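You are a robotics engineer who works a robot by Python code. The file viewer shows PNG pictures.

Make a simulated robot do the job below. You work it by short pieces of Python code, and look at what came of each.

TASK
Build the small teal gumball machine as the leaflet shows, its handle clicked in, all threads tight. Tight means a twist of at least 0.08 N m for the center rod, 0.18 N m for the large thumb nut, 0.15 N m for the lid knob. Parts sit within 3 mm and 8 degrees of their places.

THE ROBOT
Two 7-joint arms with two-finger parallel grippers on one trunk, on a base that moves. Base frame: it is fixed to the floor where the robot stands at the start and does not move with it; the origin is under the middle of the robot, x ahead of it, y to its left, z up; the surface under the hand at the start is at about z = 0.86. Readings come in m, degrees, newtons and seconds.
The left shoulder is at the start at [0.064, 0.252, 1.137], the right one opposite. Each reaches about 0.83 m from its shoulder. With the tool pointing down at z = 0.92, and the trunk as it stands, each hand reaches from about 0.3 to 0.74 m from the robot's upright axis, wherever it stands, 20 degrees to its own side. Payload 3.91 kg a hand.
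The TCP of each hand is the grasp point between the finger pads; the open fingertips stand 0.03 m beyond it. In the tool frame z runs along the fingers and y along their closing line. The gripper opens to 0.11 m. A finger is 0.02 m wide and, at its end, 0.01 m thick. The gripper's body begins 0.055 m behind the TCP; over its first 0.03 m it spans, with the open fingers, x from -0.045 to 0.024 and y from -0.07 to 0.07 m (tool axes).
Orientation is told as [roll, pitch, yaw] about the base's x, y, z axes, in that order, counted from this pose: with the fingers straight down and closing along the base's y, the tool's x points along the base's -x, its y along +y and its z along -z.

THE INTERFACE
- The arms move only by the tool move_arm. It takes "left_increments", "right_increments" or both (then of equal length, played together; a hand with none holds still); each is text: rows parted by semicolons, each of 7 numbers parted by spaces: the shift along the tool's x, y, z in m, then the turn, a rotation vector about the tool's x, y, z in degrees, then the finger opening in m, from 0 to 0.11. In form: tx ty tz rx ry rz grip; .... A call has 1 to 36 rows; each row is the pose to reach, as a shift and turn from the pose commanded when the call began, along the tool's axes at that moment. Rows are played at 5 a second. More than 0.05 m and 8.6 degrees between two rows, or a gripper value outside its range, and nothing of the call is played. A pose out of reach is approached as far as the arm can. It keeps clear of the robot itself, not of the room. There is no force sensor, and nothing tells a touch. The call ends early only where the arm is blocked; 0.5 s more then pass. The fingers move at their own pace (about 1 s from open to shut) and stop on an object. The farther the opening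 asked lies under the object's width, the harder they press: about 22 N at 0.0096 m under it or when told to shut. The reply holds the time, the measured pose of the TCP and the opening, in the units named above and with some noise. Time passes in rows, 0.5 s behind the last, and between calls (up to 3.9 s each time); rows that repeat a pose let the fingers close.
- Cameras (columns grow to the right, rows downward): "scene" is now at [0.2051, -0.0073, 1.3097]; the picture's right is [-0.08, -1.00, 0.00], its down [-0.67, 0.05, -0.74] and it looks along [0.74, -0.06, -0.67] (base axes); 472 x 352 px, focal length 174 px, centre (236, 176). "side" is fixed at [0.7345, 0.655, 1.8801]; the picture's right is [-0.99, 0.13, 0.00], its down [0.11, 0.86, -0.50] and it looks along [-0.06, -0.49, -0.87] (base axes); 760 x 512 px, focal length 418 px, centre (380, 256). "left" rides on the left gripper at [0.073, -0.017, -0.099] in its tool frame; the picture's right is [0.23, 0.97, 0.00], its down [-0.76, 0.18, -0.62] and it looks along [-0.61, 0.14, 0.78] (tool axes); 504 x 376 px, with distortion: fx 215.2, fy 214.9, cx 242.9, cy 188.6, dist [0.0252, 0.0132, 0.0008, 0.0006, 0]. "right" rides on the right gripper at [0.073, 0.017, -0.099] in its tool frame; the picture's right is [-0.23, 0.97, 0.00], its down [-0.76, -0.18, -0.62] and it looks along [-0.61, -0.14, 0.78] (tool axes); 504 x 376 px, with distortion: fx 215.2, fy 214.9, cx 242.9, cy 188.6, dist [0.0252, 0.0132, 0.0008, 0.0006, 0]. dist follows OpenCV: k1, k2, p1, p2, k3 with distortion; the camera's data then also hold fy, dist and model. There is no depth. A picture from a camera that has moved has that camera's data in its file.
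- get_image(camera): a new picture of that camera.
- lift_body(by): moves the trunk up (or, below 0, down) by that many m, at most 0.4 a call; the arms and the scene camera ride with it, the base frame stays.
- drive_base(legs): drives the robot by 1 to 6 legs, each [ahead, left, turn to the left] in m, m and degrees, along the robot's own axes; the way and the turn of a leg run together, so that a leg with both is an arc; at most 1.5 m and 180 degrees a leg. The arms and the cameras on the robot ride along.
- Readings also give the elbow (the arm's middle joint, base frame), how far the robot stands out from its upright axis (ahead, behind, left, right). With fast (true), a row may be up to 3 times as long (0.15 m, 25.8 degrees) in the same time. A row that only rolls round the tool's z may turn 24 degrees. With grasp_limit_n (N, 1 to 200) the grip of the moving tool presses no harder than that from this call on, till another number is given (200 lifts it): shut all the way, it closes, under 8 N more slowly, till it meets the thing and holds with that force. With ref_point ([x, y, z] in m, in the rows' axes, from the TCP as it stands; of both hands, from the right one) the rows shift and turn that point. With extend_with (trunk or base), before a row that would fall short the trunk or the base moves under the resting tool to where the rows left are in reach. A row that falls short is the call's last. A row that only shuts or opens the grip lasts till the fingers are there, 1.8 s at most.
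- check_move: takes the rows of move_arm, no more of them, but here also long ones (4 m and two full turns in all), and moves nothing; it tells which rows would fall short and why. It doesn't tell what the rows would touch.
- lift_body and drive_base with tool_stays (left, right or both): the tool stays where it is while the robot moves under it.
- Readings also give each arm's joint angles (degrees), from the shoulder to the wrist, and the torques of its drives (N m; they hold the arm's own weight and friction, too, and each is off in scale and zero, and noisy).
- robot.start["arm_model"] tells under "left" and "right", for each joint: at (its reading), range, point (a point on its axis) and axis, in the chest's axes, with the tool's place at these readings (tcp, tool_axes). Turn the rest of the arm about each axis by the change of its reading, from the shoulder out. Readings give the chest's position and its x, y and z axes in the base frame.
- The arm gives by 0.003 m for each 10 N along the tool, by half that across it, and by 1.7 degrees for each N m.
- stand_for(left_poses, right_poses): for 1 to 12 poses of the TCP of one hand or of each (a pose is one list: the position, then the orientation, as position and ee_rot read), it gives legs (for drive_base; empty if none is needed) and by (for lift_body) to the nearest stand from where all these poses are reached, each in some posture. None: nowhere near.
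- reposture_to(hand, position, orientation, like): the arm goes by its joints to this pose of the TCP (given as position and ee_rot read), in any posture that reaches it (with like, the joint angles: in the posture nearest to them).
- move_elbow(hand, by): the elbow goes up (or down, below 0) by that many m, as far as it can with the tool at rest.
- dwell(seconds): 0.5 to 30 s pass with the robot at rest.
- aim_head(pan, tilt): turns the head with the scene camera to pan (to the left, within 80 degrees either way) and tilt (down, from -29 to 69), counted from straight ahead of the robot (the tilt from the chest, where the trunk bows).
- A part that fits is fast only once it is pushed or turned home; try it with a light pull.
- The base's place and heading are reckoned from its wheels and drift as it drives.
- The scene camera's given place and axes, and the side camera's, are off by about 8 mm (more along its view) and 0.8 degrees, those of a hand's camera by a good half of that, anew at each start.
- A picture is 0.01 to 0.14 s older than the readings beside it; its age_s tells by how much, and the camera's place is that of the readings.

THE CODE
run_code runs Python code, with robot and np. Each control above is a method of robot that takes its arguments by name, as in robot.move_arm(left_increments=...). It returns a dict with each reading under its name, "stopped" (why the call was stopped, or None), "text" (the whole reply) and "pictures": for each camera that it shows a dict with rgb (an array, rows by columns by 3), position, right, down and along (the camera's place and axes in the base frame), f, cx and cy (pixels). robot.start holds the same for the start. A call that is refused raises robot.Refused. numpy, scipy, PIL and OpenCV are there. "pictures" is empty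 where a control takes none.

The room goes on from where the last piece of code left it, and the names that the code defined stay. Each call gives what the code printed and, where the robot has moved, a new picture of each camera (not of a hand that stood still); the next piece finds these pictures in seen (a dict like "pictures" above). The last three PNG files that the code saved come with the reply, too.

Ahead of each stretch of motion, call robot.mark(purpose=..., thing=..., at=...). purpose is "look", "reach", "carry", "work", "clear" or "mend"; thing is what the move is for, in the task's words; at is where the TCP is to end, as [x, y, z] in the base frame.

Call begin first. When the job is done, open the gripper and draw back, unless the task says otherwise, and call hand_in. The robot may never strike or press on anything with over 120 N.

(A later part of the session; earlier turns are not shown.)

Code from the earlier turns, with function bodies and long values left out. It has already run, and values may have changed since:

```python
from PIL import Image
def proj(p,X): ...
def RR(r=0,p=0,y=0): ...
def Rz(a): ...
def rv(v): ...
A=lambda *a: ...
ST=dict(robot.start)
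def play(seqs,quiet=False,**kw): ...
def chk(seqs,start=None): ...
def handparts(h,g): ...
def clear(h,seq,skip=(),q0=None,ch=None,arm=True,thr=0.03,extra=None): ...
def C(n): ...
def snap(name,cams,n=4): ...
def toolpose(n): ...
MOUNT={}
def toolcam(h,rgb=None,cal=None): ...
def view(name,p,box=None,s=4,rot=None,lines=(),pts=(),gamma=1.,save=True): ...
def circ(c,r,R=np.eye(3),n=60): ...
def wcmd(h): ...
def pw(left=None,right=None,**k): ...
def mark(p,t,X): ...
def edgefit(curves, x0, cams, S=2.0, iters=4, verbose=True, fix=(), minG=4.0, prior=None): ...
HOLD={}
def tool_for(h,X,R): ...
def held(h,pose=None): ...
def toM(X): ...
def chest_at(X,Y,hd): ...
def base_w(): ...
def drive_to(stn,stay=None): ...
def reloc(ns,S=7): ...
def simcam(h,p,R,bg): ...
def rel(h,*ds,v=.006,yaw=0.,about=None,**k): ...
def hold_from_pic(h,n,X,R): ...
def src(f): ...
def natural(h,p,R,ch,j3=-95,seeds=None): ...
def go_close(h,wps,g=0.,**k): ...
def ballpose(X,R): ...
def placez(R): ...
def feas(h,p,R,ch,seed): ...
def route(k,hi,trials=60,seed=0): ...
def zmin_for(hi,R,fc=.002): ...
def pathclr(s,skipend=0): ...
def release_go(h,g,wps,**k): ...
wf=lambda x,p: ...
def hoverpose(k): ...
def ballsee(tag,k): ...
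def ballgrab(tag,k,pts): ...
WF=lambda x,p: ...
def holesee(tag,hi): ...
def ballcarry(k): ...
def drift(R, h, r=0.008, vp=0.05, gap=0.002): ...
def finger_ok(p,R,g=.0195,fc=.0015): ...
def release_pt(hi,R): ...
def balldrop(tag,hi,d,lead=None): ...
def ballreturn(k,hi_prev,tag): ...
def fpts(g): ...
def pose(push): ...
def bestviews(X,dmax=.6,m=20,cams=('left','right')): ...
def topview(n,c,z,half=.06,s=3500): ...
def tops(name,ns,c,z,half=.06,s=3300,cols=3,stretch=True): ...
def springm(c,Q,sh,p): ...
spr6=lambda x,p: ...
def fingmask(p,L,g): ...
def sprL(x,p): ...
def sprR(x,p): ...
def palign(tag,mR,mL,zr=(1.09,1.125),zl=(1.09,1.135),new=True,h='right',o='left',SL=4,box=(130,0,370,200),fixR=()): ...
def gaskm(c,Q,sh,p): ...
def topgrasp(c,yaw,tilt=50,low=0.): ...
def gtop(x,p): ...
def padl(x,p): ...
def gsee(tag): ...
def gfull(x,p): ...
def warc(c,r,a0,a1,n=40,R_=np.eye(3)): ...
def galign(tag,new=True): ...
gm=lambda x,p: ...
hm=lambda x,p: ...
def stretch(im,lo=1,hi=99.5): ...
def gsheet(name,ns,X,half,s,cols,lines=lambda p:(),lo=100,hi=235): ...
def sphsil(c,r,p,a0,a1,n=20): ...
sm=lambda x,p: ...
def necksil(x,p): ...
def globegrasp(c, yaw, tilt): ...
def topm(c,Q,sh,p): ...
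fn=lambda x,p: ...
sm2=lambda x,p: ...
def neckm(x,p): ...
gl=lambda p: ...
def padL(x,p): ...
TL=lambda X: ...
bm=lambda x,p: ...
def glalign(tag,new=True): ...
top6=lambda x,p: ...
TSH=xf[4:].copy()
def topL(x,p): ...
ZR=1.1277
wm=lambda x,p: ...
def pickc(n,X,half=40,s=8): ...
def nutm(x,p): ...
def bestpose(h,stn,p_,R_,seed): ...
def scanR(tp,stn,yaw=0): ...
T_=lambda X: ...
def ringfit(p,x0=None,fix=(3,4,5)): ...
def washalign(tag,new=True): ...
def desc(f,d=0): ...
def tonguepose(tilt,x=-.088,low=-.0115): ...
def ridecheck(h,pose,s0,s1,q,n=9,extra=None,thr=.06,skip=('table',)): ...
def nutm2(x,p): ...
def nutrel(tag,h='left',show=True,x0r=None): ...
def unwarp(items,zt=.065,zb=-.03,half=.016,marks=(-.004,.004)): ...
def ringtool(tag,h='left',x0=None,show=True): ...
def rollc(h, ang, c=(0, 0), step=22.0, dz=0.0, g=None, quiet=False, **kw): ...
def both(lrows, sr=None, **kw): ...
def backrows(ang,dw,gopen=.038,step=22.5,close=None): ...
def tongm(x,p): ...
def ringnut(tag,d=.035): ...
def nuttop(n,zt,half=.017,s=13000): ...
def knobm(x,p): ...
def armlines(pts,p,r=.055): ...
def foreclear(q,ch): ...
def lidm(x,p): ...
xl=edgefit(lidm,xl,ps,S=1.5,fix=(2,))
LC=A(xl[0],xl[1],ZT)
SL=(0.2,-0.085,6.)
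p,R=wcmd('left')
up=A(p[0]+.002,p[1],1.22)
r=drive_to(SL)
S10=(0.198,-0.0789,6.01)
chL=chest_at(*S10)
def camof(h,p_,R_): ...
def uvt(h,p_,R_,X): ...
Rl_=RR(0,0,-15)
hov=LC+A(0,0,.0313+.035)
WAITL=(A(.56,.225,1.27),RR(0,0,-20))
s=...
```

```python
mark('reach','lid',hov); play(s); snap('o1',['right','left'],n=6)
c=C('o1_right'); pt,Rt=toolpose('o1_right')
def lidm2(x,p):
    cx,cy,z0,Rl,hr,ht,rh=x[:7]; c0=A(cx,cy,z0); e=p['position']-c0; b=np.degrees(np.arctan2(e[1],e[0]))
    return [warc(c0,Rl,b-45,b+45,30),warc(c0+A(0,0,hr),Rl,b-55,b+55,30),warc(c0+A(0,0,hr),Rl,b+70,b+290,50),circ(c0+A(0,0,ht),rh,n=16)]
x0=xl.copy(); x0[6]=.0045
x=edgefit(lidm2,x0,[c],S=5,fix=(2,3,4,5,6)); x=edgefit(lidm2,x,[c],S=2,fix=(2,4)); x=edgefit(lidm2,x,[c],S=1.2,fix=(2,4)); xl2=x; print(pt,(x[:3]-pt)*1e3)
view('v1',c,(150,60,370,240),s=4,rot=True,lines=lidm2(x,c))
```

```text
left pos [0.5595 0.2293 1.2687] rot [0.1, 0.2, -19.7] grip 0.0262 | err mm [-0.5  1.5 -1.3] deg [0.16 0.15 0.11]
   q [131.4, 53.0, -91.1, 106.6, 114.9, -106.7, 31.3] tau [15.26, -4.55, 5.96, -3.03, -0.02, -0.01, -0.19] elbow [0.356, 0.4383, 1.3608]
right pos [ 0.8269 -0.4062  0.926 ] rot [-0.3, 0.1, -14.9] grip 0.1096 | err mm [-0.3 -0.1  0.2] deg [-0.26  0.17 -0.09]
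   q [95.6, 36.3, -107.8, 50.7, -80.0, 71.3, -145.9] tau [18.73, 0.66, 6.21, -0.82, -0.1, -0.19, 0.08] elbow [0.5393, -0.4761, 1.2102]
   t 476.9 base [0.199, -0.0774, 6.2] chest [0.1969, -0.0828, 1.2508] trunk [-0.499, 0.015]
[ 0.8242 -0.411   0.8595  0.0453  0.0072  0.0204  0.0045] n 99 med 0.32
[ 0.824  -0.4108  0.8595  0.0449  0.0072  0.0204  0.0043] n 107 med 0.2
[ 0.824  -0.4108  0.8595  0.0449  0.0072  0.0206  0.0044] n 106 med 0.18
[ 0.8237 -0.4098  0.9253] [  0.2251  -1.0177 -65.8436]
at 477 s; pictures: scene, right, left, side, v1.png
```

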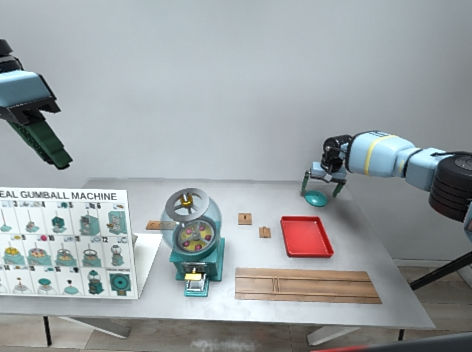

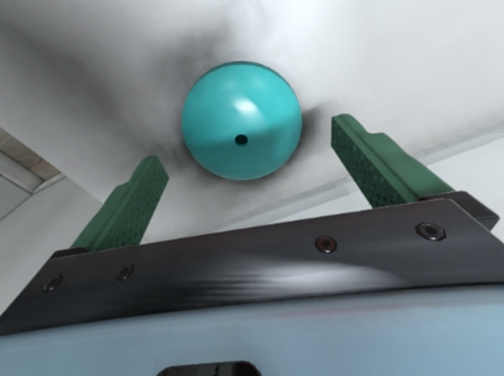

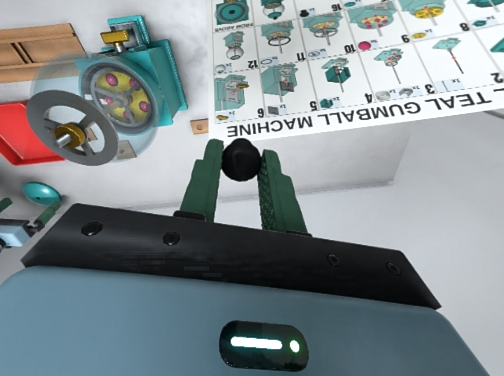

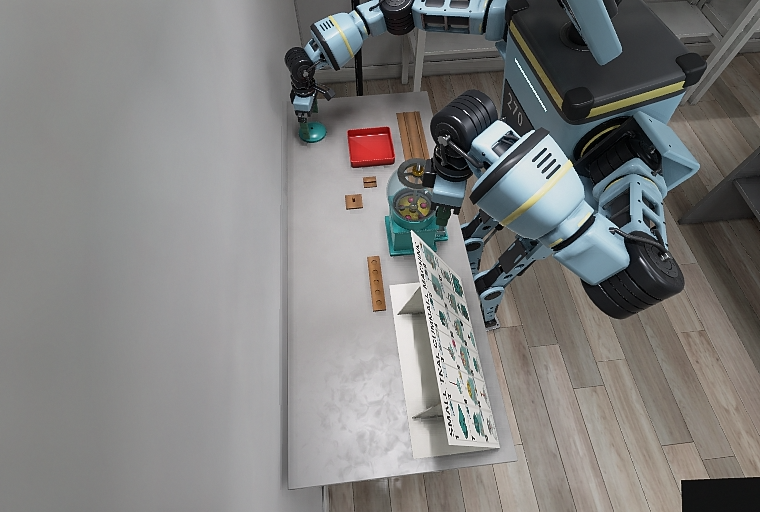

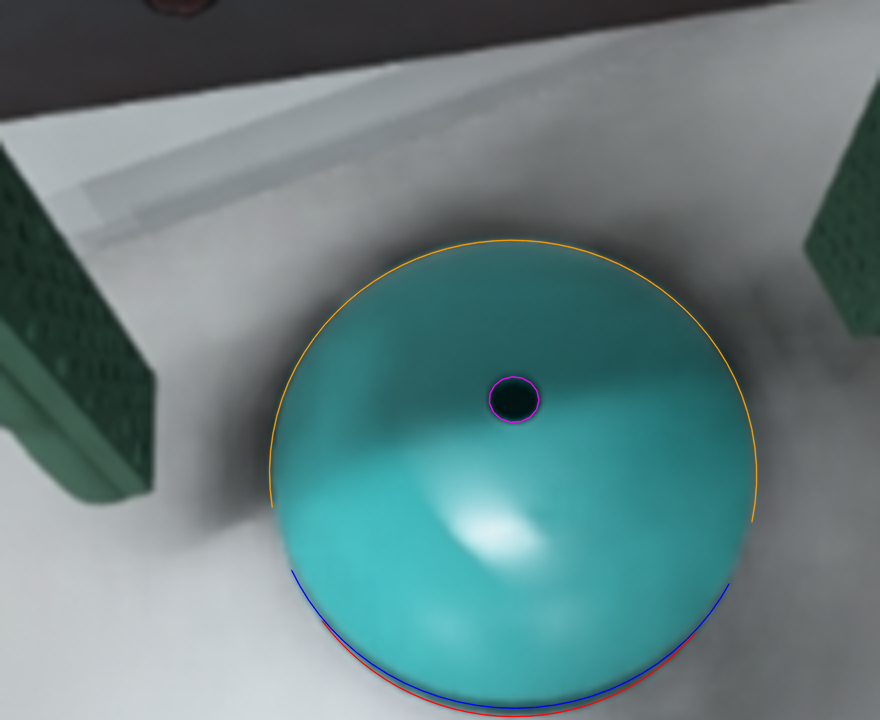

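```python
p,R=wcmd('right'); tg=p+A(.0002,-.001,-.0345); mark('reach','lid',tg)
go_close('right',[(tg,R,.104,.009)],g=.078)
snap('o2',['right'],n=6); c=C('o2_right'); pt,Rt=toolpose('o2_right')
def lidh(x,p,SH=None):
    # held lid: x=[centre of its bottom, yaw(unused), tilt about x, tilt about y]
    Rl,hr,ht,rh=LSH; c0=np.array(x[:3]); Q=rv([x[4],x[5],0]); e=p['position']-c0; b=np.degrees(np.arctan2(e[1],e[0])); z=Q[:,2]
    return [warc(c0,Rl,b-40,b+40,24,Q),warc(c0+z*hr,Rl,b-55,b+55,30,Q),warc(c0+z*hr,Rl,b+118,b+242,36,Q),warc(c0+z*ht,rh,0,360,18,Q)]
LSH=(.0449,.0072,.0206,.0044)
x=edgefit(lidh,A(*xl2[:3],0,0,0),[c],S=4,fix=(2,3,4,5)); x=edgefit(lidh,x,[c],S=1.3,fix=(3,4,5)); print(pt,Rt.T@(x[:3]-pt)*1e3)
view('v1',c,(140,60,370,240),s=4,rot=True,lines=lidh(x,c))
```

```text
right pos [ 0.8281 -0.4081  0.8903] rot [-0.2, -0.3, -14.7] grip 0.0895 | err mm [ 0.7 -1.  -1. ] deg [-0.27 -0.24  0.11]
   q [91.6, 34.4, -107.3, 46.6, -80.1, 68.2, -147.8] tau [18.57, 1.38, 5.62, -1.3, 0.0, -0.1, 0.0] elbow [0.5436, -0.4664, 1.1932]
   t 479.0 base [0.199, -0.0774, 6.2] chest [0.1969, -0.0827, 1.2508] trunk [-0.499, 0.015]
[ 0.8233 -0.4117  0.8595  0.      0.      0.    ] n 86 med 0.32
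[ 0.8232 -0.4116  0.8601  0.      0.      0.    ] n 84 med 0.18
[ 0.8241 -0.412   0.8907] [ 1.1156  0.1665 30.5955]
at 479 s; pictures: scene, right, side, v1.png
```

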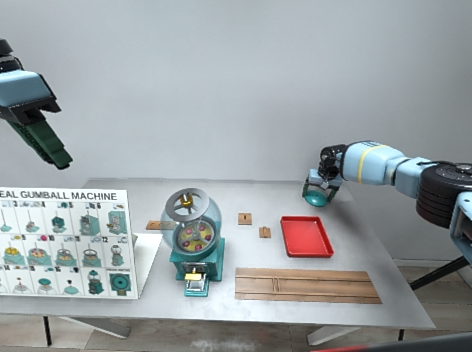

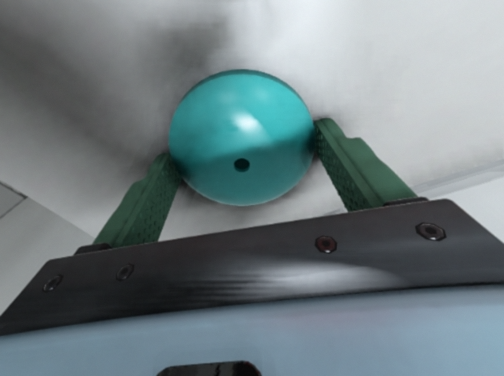

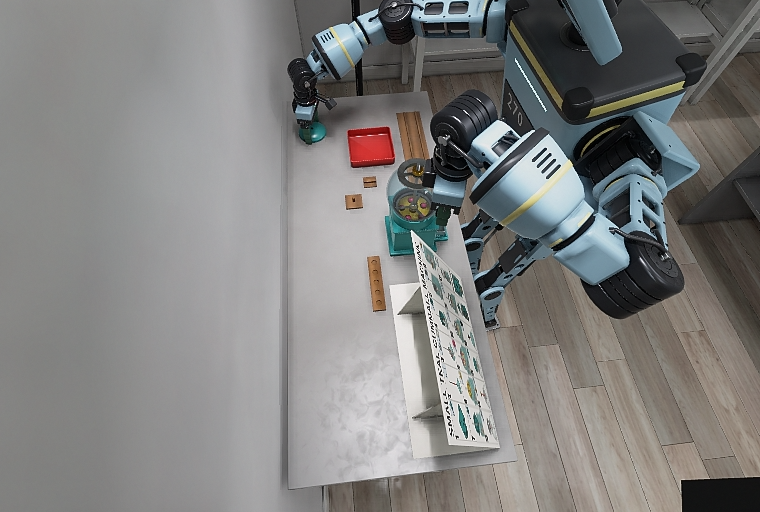

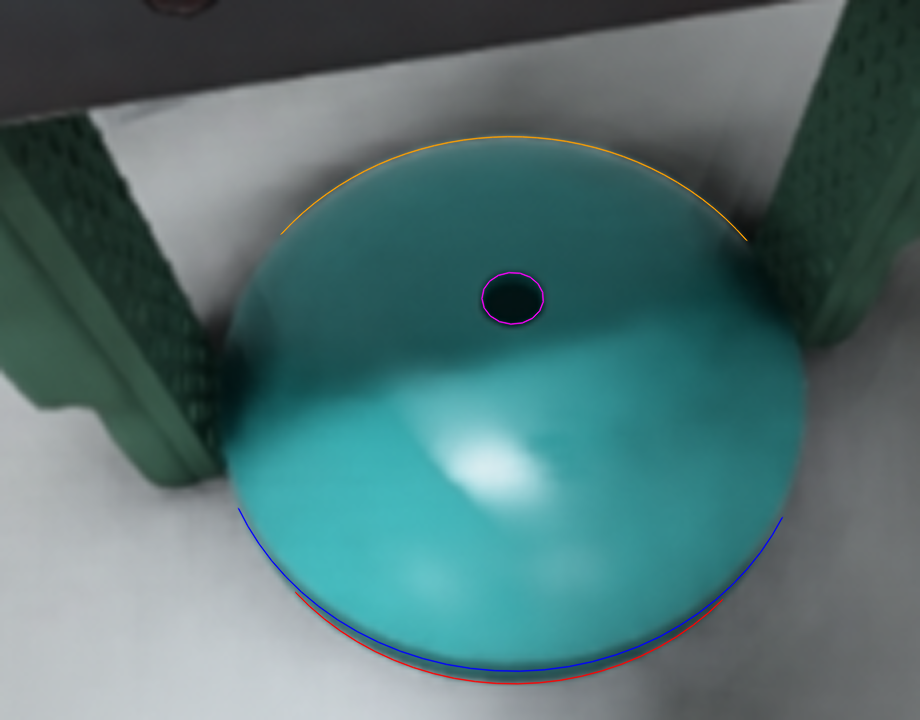

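```python
LSH=(.0451,.0072,.0206,.0044)
x=edgefit(lidh,x,[c],S=1.3,fix=(3,4,5)); hold_from_pic('right','o2_right',x[:3],np.eye(3)); print(HOLD['right'][0])
cl=C('o1_left'); xr,Lr=ringfit(cl,A(.565,.028,ZR)); view('v1',cl,(10,70,140,190),s=7,rot=True,lines=Lr)
p,R=wcmd('right'); Rp=RR(0,0,30); X=A(.5648,.0283,1.159+.012); tpl,_=tool_for('right',X,Rz(45)); print(tpl)
s=pw(right=[(p+A(0,0,.03),R,.078,.02),(A(.77,-.34,1.05),RR(0,0,-5),.078),(A(.63,-.09,1.225),RR(0,0,22),.078),(A(.58,0,1.22),Rp,.078,.03),(tpl,Rp,.078,.012)])
lidpts=np.r_[circ(A(.001,0,.031),.0451),circ(A(.001,0,.031),.02),[A(0,0,.031)]]
print(len(s['right']),chk(s)); qr=clear('right',s['right'],thr=.05,skip=('lid',),extra=lidpts)
pl,Rl2=wcmd('left'); HL=np.concatenate([v@Rl2.T+pl for v in handparts('left',.026).values()]); HR=np.concatenate([v@Rp.T+tpl for v in handparts('right',.09).values()])
from scipy.spatial.distance import cdist
print('hand to hand',cdist(HL,HR).min())
```

```text
[ 0.8234 -0.4118  0.8595  0.      0.      0.    ] n 84 med 0.16
[0.0008 0.0001 0.0311]
[0.5674 0.0261 1.1278] n 88 med 0.18
[0.5654 0.0286 1.2021]
23 every row is in reach
right 23 rows; near: {'load-table': (6, 0), 'finger-table': (7, 0), 'load-rod': (12, 22), 'finger-rod': (29, 19), 'load-topring': (43, 22), 'finger-topring': (44, 22), 'load-globe': (47, 22), 'finger-globe': (48, 22)} q [ 125.    1.  -92.   87.  -66.   90. -119.]
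hand to hand 0.05191767225227242
at 479 s; pictures: scene, side, v1.png
```

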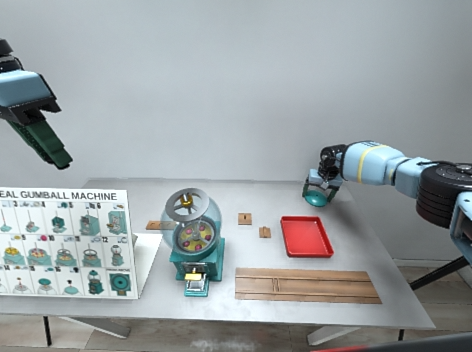

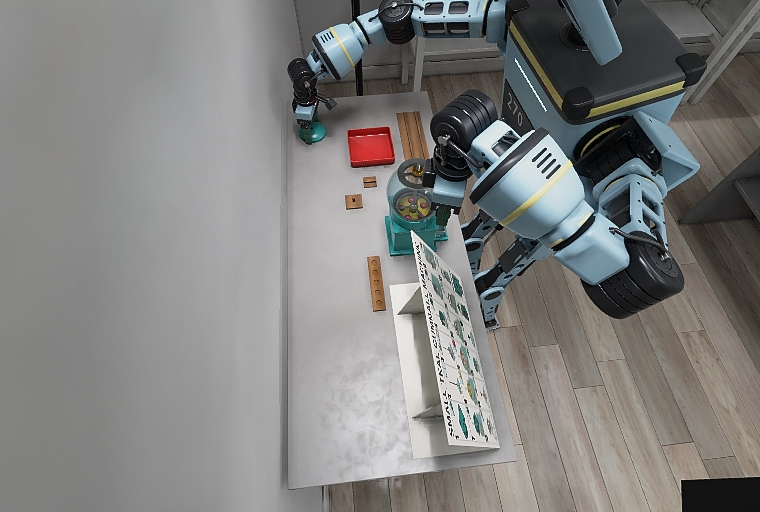

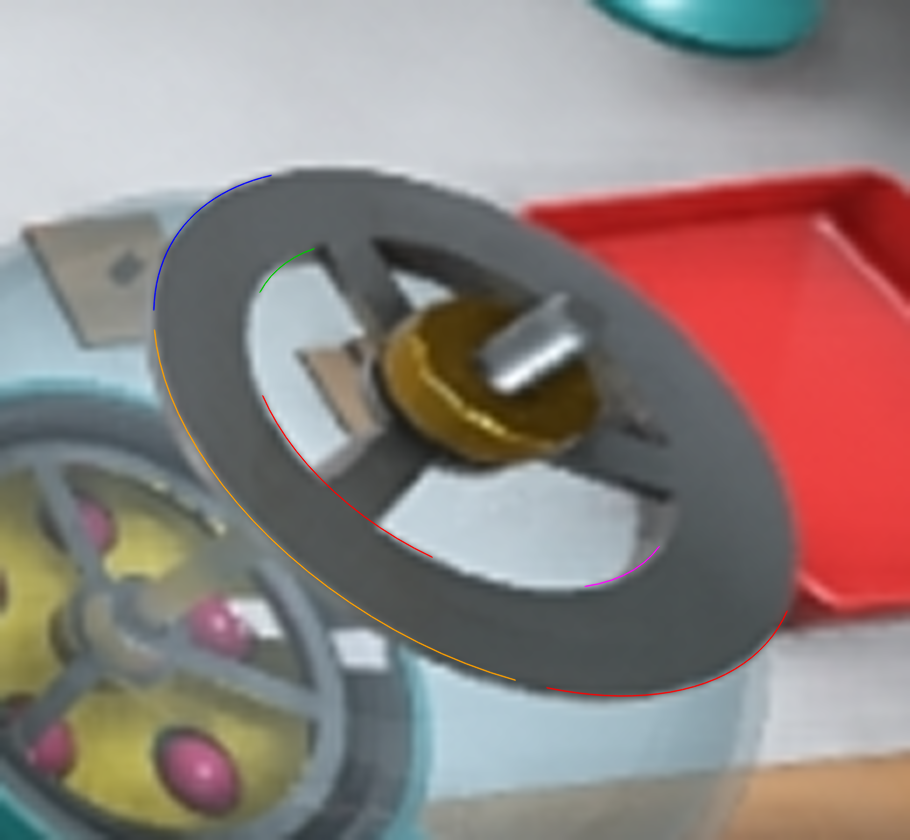

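```python
mark('carry','lid',tpl); play(s); snap('o3',['right','left'],n=6)
cr,cl=C('o3_right'),C('o3_left'); pt,Rt=toolpose('o3_right'); X,Q=held('right',(pt,Rt))
xR=edgefit(lidh,A(*X,0,0,0),[cr],S=2,fix=(3,)); print(Rt.T@(xR[:3]-pt)*1e3)
view('v1',cr,(130,20,370,230),s=4,rot=True,lines=lidh(xR,cr))
view('v2',cl,(0,70,150,210),s=6,rot=True)
```

```text
right pos [0.5667 0.0318 1.2009] rot [-0.1, -0.1, 30.1] grip 0.0895 | err mm [ 0.7  0.3 -1.2] deg [-0.04 -0.14 -0.09]
   q [124.9, 1.1, -93.7, 86.6, -65.3, 88.5, -119.7] tau [15.24, 2.82, 8.02, -3.1, -0.1, -0.07, 0.01] elbow [0.5402, -0.2744, 1.3864]
   t 484.1 base [0.199, -0.0774, 6.2] chest [0.1958, -0.0814, 1.2526] trunk [-0.499, 0.015]
[ 0.5635  0.0284  1.1687  0.      0.074  -0.2748] n 86 med 0.18
[ 0.6691  0.1812 32.3788]
at 484 s; pictures: scene, right, side, v1.png, v2.png
```

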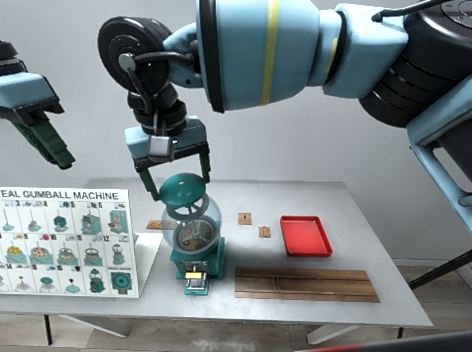

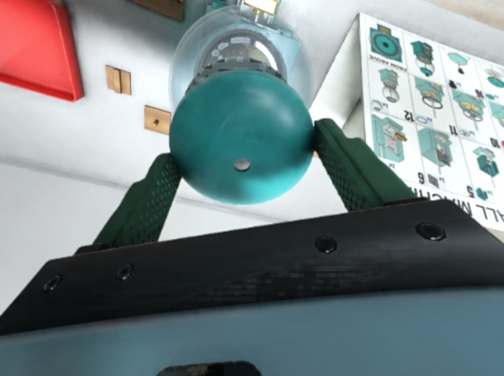

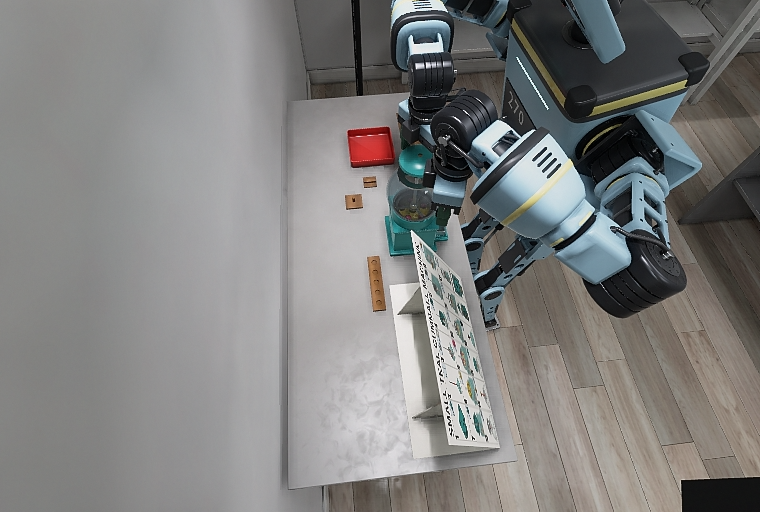

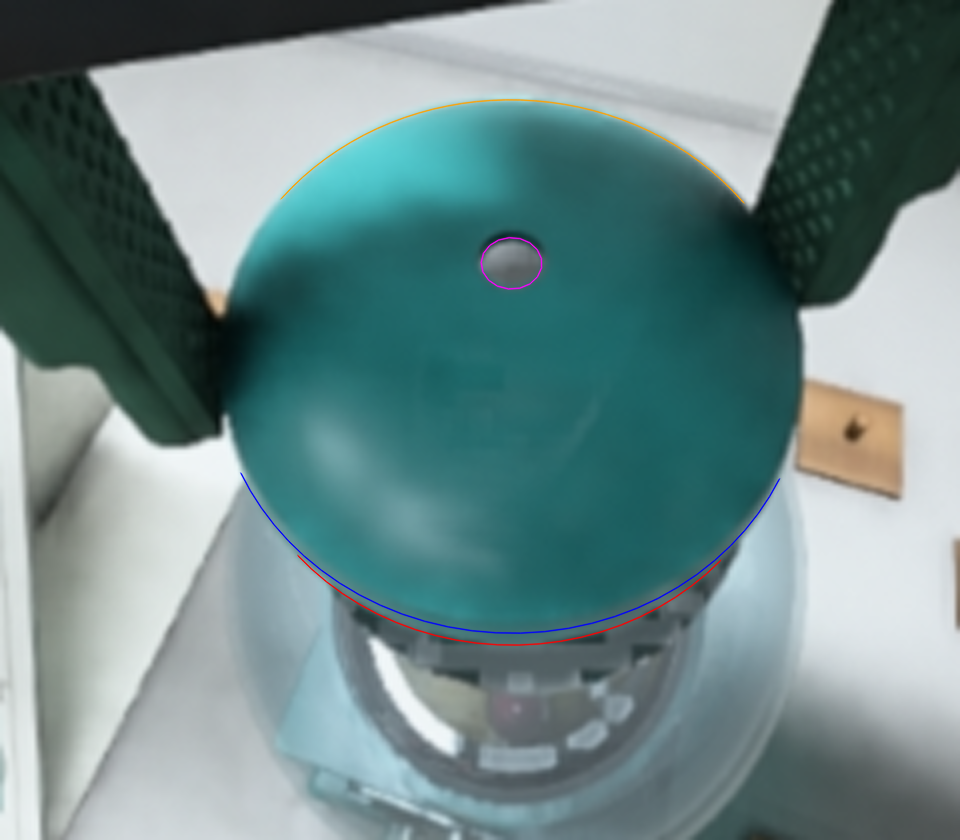

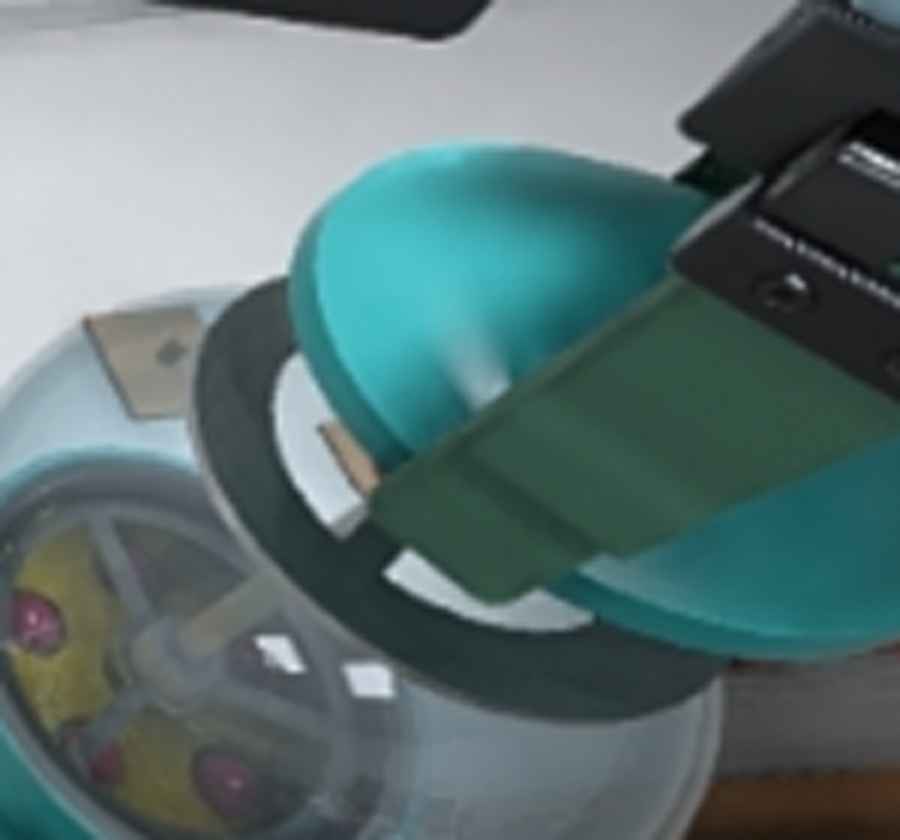

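```python
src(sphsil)
def ringL(x,p):
    c=x[:3]; e=p['position']-c; b=np.degrees(np.arctan2(e[1],e[0]))
    return [warc(c,TSH[0],b+55,b+100,20),warc(c,TSH[0],b-100,b-55,20),warc(c-A(0,0,.0015),TSH[0],b-40,b+40,16)]
def lidL(x,p):
    Rl,hr,ht,rh=LSH; c0=np.array(x[:3]); e=p['position']-c0; b=np.degrees(np.arctan2(e[1],e[0]))
    return [warc(c0,Rl,b+28,b+82,24),warc(c0,Rl,b-75,b-22,24),warc(c0+A(0,0,hr),Rl,b+28,b+88,20),warc(c0+A(0,0,hr),Rl,b-70,b-25,16)]
def ringR(x,p):
    c=x[:3]; e=p['position']-c; b=np.degrees(np.arctan2(e[1],e[0]))
    return [warc(c,TSH[0],b-50,b+50,40)]
def lidalign(tag,x0r=None,show=True):
    cr,cl=C(tag+'_right'),C(tag+'_left'); pt,Rt=toolpose(tag+'_right'); X,Q=held('right',(pt,Rt))
    a=edgefit(ringL,A(.5674,.0261,1.1278) if x0r is None else x0r,[cl],S=3,fix=(2,),verbose=False); a=edgefit(ringL,a,[cl],S=1.3,fix=(2,))
    b=edgefit(lidL,A(a[0],a[1],X[2]),[cl],S=4,fix=(2,),verbose=False); b=edgefit(lidL,b,[cl],S=1.3)
    v=a-cl['position']; v[2]=0; v/=np.linalg.norm(v); wl=np.cross(A(0,0,1),v)
    print('left: ring-lid',np.round((a-b)*1e3,2),'lateral',round(wl@(a-b)*1e3,2),np.round(wl,2))
    gs=lambda x,p:sphs(x,p)
    g=edgefit(gs,A(X[0],X[1],1.061),[cr],S=4,fix=(2,),verbose=False); g=edgefit(gs,g,[cr],S=1.3,fix=(2,))
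    v=g-cr['position']; v[2]=0; v/=np.linalg.norm(v); wr=np.cross(A(0,0,1),v)
    print('right: globe-lid',np.round((g-X)*1e3,2),'lateral',round(wr@(g-X)*1e3,2),np.round(wr,2))
    r_=edgefit(ringR,A(g[0],g[1],ZR),[cr],S=2,fix=(2,)); print('right: ring-lid',np.round((r_-X)*1e3,2),'lateral',round(wr@(r_-X)*1e3,2))
    if show:
        view('v1',cr,(130,0,370,230),s=4,rot=True,lines=gs(g,cr)+ringR(r_,cr)+lidh(A(*X,0,0,0),cr)); view('v2',cl,(0,70,150,210),s=6,rot=True,lines=ringL(a,cl)+lidL(b,cl))
    return a,b,g,r_,X,wl,wr
def sphs(x,p,Rg=.0712):
    c=np.array(x[:3]); d=c-p['position']; D=np.linalg.norm(d); d=d/D; u=np.cross(d,A(0,0,1)); u/=np.linalg.norm(u); w=np.cross(u,d); cc=c-d*Rg**2/D; r=Rg*np.sqrt(1-(Rg/D)**2)
    f=lambda a0,a1:cc+r*(np.cos(np.radians(np.linspace(a0,a1,20)))[:,None]*u+np.sin(np.radians(np.linspace(a0,a1,20)))[:,None]*w)
    return [f(-45,10),f(170,225)]
a,b,g,r_,X,wl,wr=lidalign('o3')
```

```text
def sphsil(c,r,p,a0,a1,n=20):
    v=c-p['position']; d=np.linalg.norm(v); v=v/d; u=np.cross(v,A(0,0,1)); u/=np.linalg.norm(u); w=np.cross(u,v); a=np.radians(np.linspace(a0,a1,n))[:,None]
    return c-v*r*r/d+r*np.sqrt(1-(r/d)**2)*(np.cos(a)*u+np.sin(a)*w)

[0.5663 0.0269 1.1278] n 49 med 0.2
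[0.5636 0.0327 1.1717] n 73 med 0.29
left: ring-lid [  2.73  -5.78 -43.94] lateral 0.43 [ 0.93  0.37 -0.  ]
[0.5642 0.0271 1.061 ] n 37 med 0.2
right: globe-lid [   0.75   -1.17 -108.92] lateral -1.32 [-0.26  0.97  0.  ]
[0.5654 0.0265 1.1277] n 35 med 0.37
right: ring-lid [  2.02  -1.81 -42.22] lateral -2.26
at 484 s; pictures: v1.png, v2.png
```

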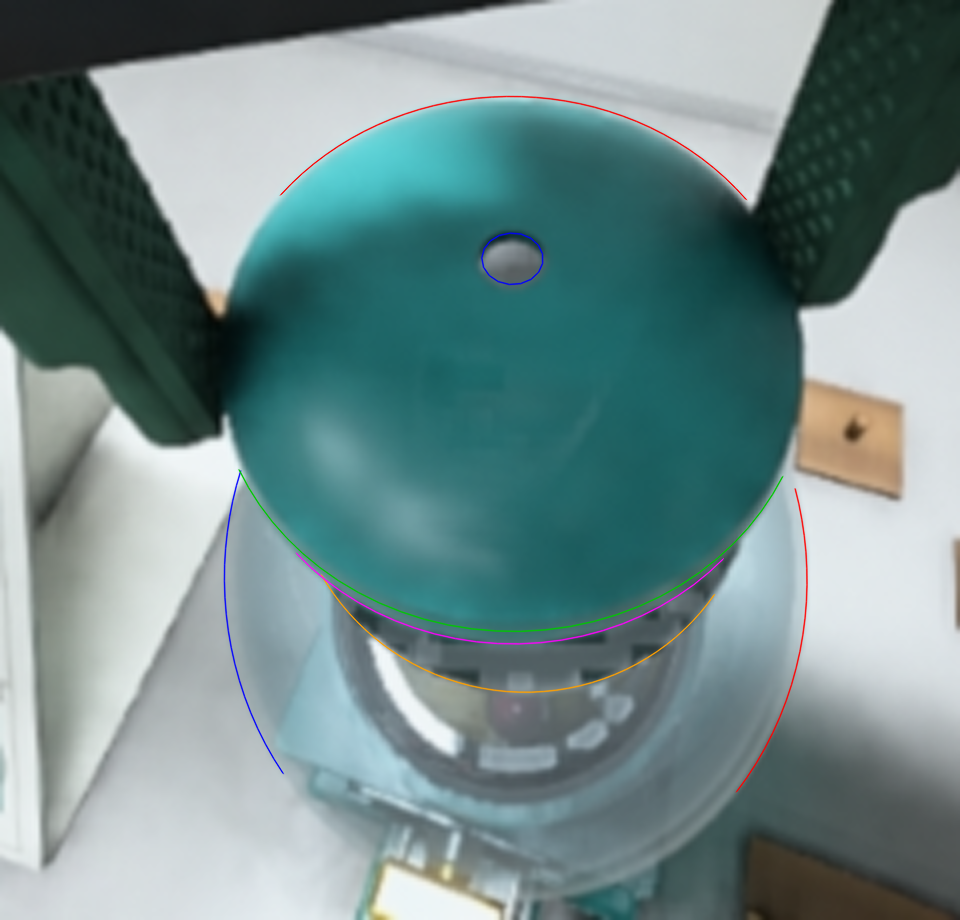

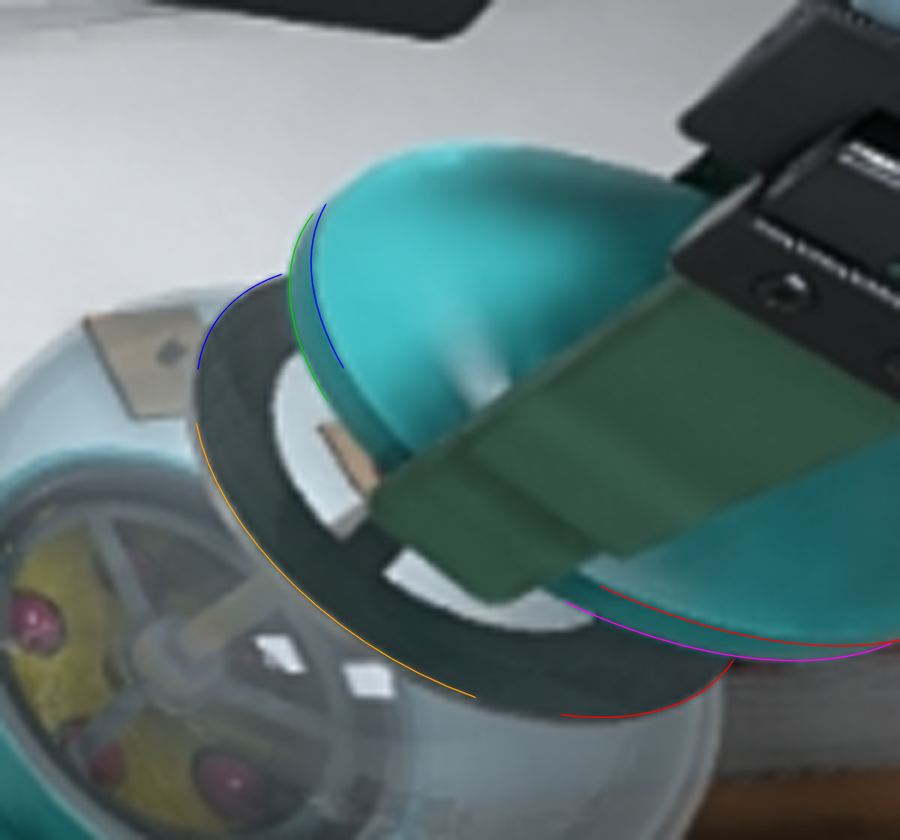

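```python
rel('right',(.0007,-.0011,-.012),(.0007,-.0011,-.026),v=.006); snap('o4',['right','left'],n=6)
a,b,g,r_,X,wl,wr=lidalign('o4',a)
cr=C('o4_right'); u=proj(cr,X+A(0,0,.0206)); view('v3',cr,(u[0]-18,u[1]-18,u[0]+18,u[1]+18),s=16,rot=True,lines=[circ(X+A(0,0,.0206),.0044),circ(A(X[0],X[1],1.159),.004),circ(A(X[0],X[1],1.159),.003)])
```

```text
right pos [0.5659 0.0312 1.1755] rot [0.1, -0.1, 30.0] grip 0.0895 | err mm [-0.8  0.8 -0.6] deg [ 0.14 -0.04 -0.19]
   q [122.8, 1.4, -95.3, 88.5, -67.5, 86.2, -118.7] tau [14.76, 2.59, 7.93, -2.53, -0.04, -0.18, 0.06] elbow [0.5483, -0.2765, 1.3727]
   t 485.8 base [0.199, -0.0774, 6.2] chest [0.1958, -0.0813, 1.2526] trunk [-0.499, 0.015]
[0.5658 0.0268 1.1278] n 46 med 0.31
[0.564  0.0324 1.1482] n 74 med 0.24
left: ring-lid [  1.76  -5.6  -20.38] lateral -0.4 [ 0.93  0.36 -0.  ]
[0.5641 0.0277 1.061 ] n 37 med 0.17
right: globe-lid [ -0.48  -0.16 -83.73] lateral -0.02 [-0.28  0.96  0.  ]
[0.5656 0.0271 1.1277] n 38 med 0.17
right: ring-lid [  1.01  -0.76 -17.03] lateral -1.01
at 486 s; pictures: scene, right, side, v1.png, v2.png, v3.png
```

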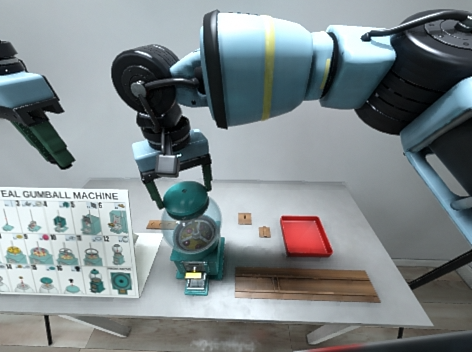

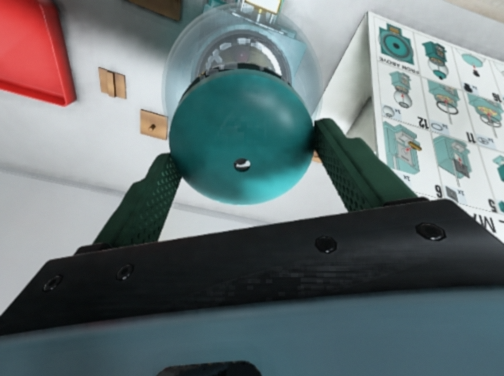

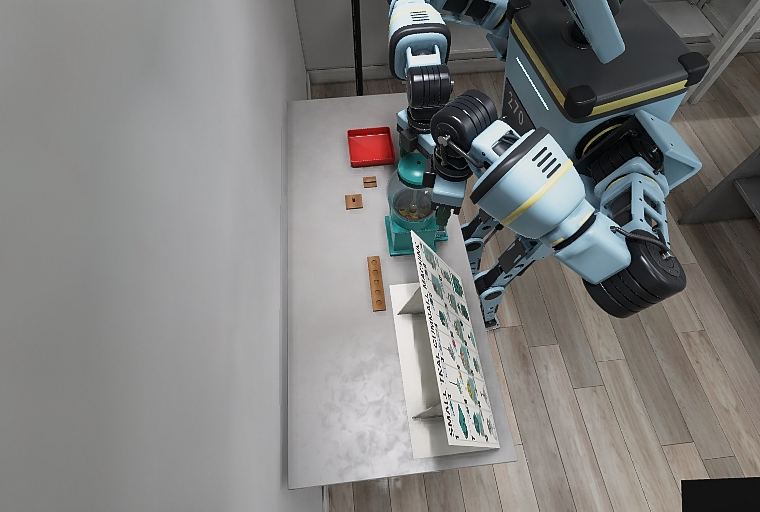

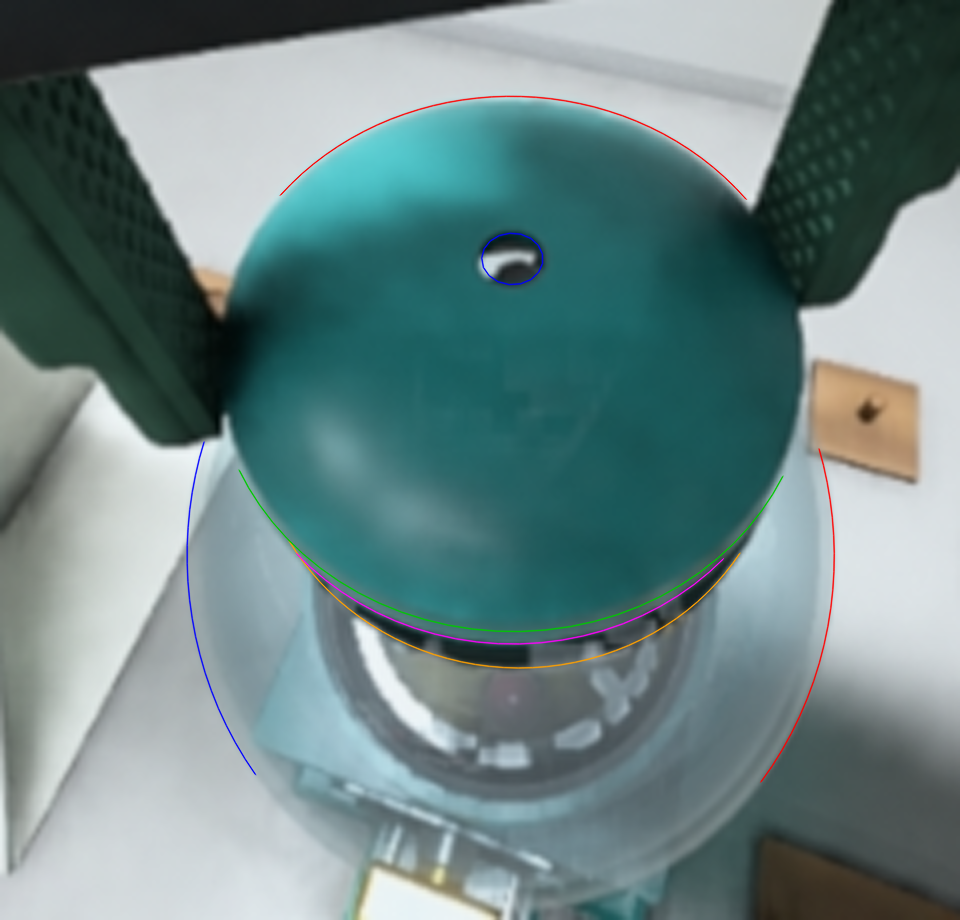

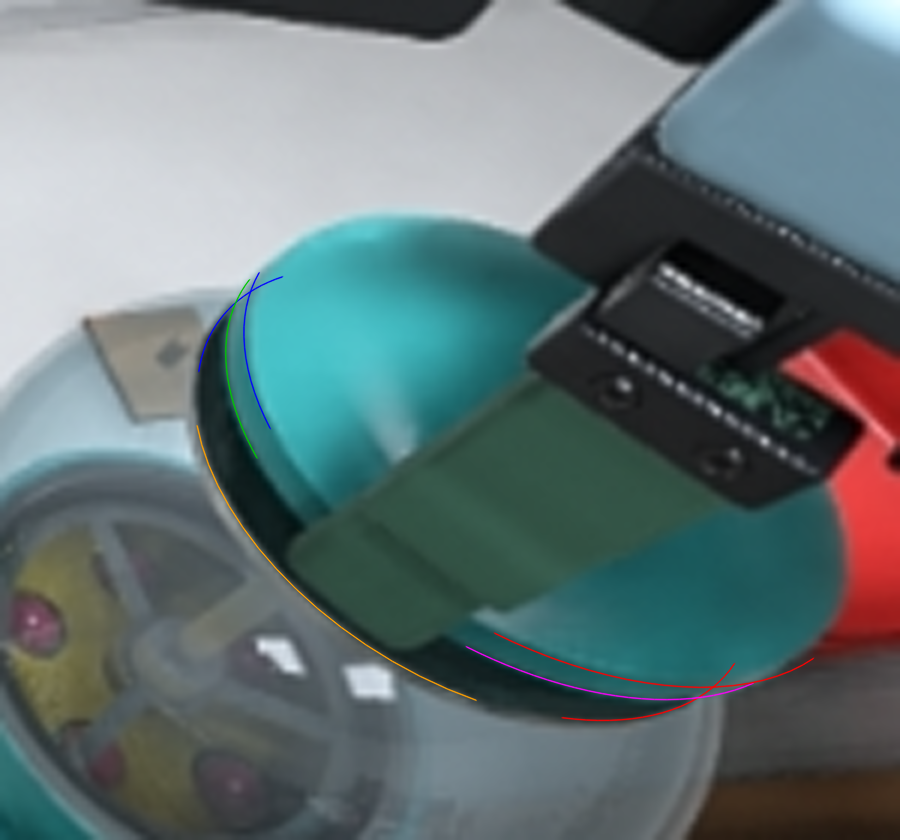

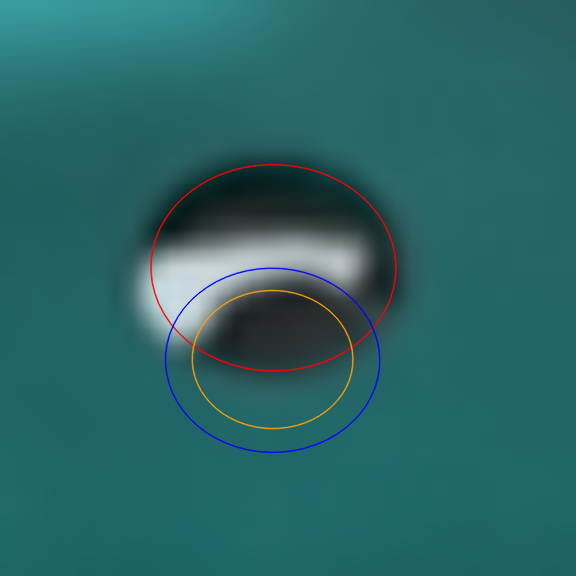

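```python
rel('right',(.0001,-.0009,0),(.0001,-.0009,-.009),v=.003); snap('o5',['right','left'],n=6)
def lidview(tag):
    cr=C(tag+'_right'); pt,Rt=toolpose(tag+'_right'); X,Q=held('right',(pt,Rt)); xR=edgefit(lidh,A(*X,0,0,0),[cr],S=2,fix=(3,)); print('lid in tool',np.round(Rt.T@(xR[:3]-pt)*1e3,2),'bottom over ring',round((X[2]-ZR)*1e3,1))
    u=proj(cr,X+A(0,0,.0206)); a=view('t',cr,(u[0]-20,u[1]-20,u[0]+20,u[1]+20),s=14,rot=True,lines=[circ(X+A(0,0,.0206),.0044),circ(A(X[0],X[1],1.159),.003)],save=False)
    b=view('t',C(tag+'_left'),(10,80,150,190),s=5,rot=True,save=False); Image.fromarray(np.concatenate([a[:550],b[:550]],1)).save('v1.png')
lidview('o5')
```

```text
right pos [0.5668 0.0302 1.1662] rot [-0.1, -0.2, 30.1] grip 0.0895 | err mm [-0.   0.7 -0.9] deg [ 0.01 -0.22 -0.09]
   q [122.1, 1.6, -95.8, 89.3, -68.3, 85.5, -118.3] tau [14.71, 2.78, 7.95, -2.08, -0.08, -0.22, 0.05] elbow [0.5487, -0.2757, 1.3705]
   t 487.1 base [0.199, -0.0774, 6.2] chest [0.1958, -0.0813, 1.2526] trunk [-0.499, 0.015]
[ 0.5637  0.0264  1.1343  0.      0.1839 -2.3114] n 90 med 0.15
lid in tool [ 1.05  0.49 32.94] bottom over ring 8.4
at 487 s; pictures: scene, right, side, v1.png
```

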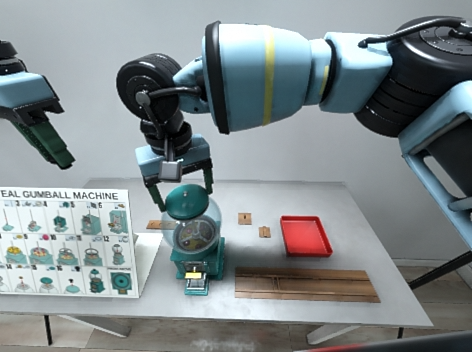

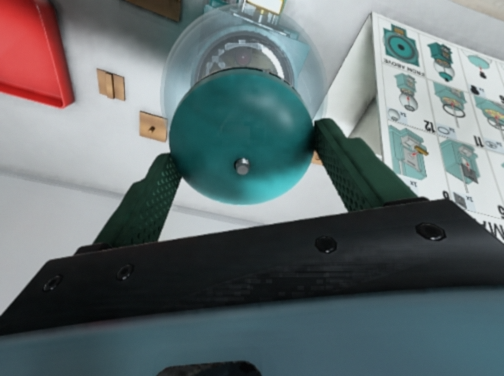

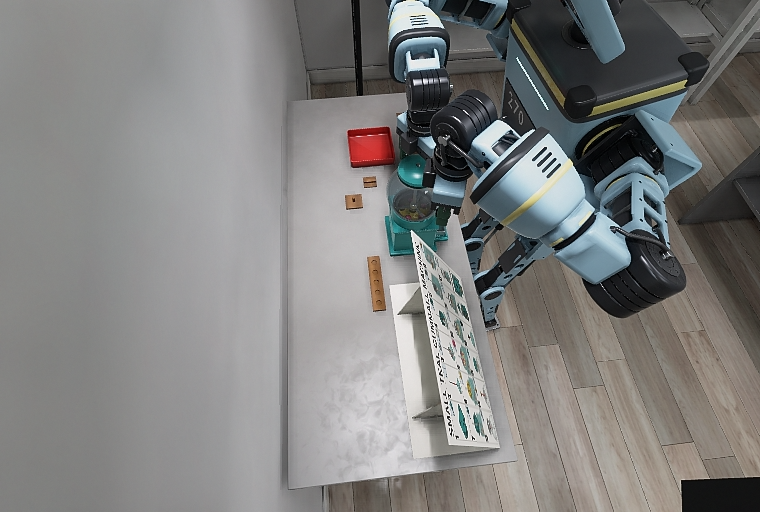

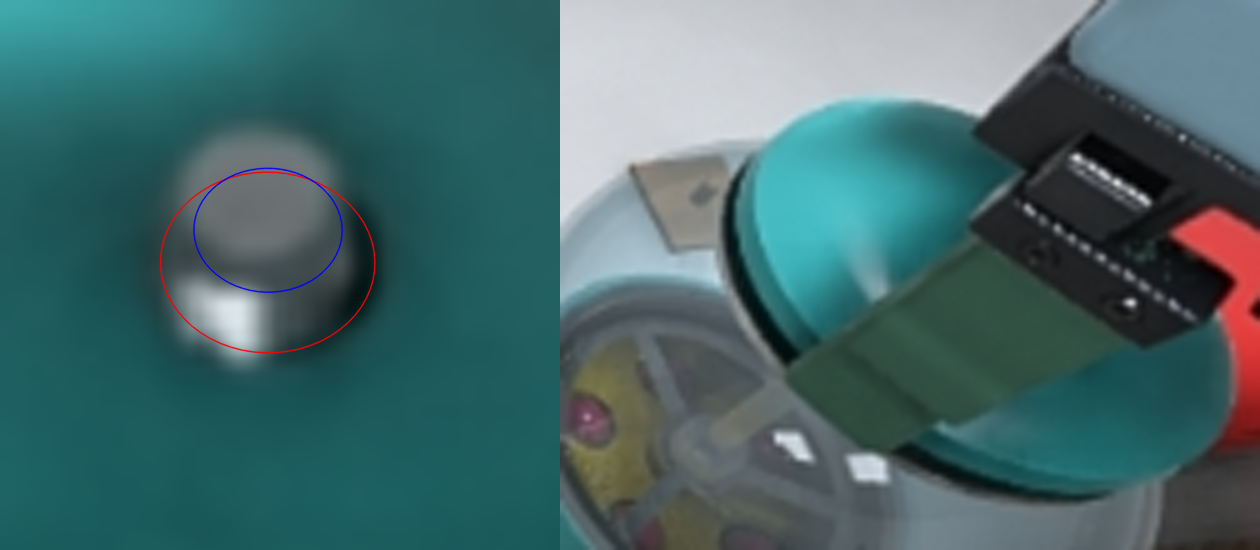

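```python
rel('right',(0,.0002,-.007),v=.003); snap('o6',['right','left'],n=6); lidview('o6')
```

```text
right pos [0.5667 0.0303 1.1605] rot [-0.1, -0.3, 30.1] grip 0.0895 | err mm [-0.1  0.6  0.4] deg [ 0.06 -0.31 -0.09]
   q [121.5, 1.6, -96.3, 89.8, -68.9, 84.8, -118.1] tau [14.97, 2.58, 7.87, -2.01, -0.08, -0.18, 0.05] elbow [0.5466, -0.28, 1.3685]
   t 488.2 base [0.199, -0.0774, 6.2] chest [0.1957, -0.0814, 1.2527] trunk [-0.499, 0.015]
[ 0.5655  0.026   1.1271  0.      0.3001 -0.1517] n 79 med 0.15
lid in tool [ 0.55 -0.03 32.48] bottom over ring 0.8
at 488 s; pictures: scene, right, side, v1.png
```

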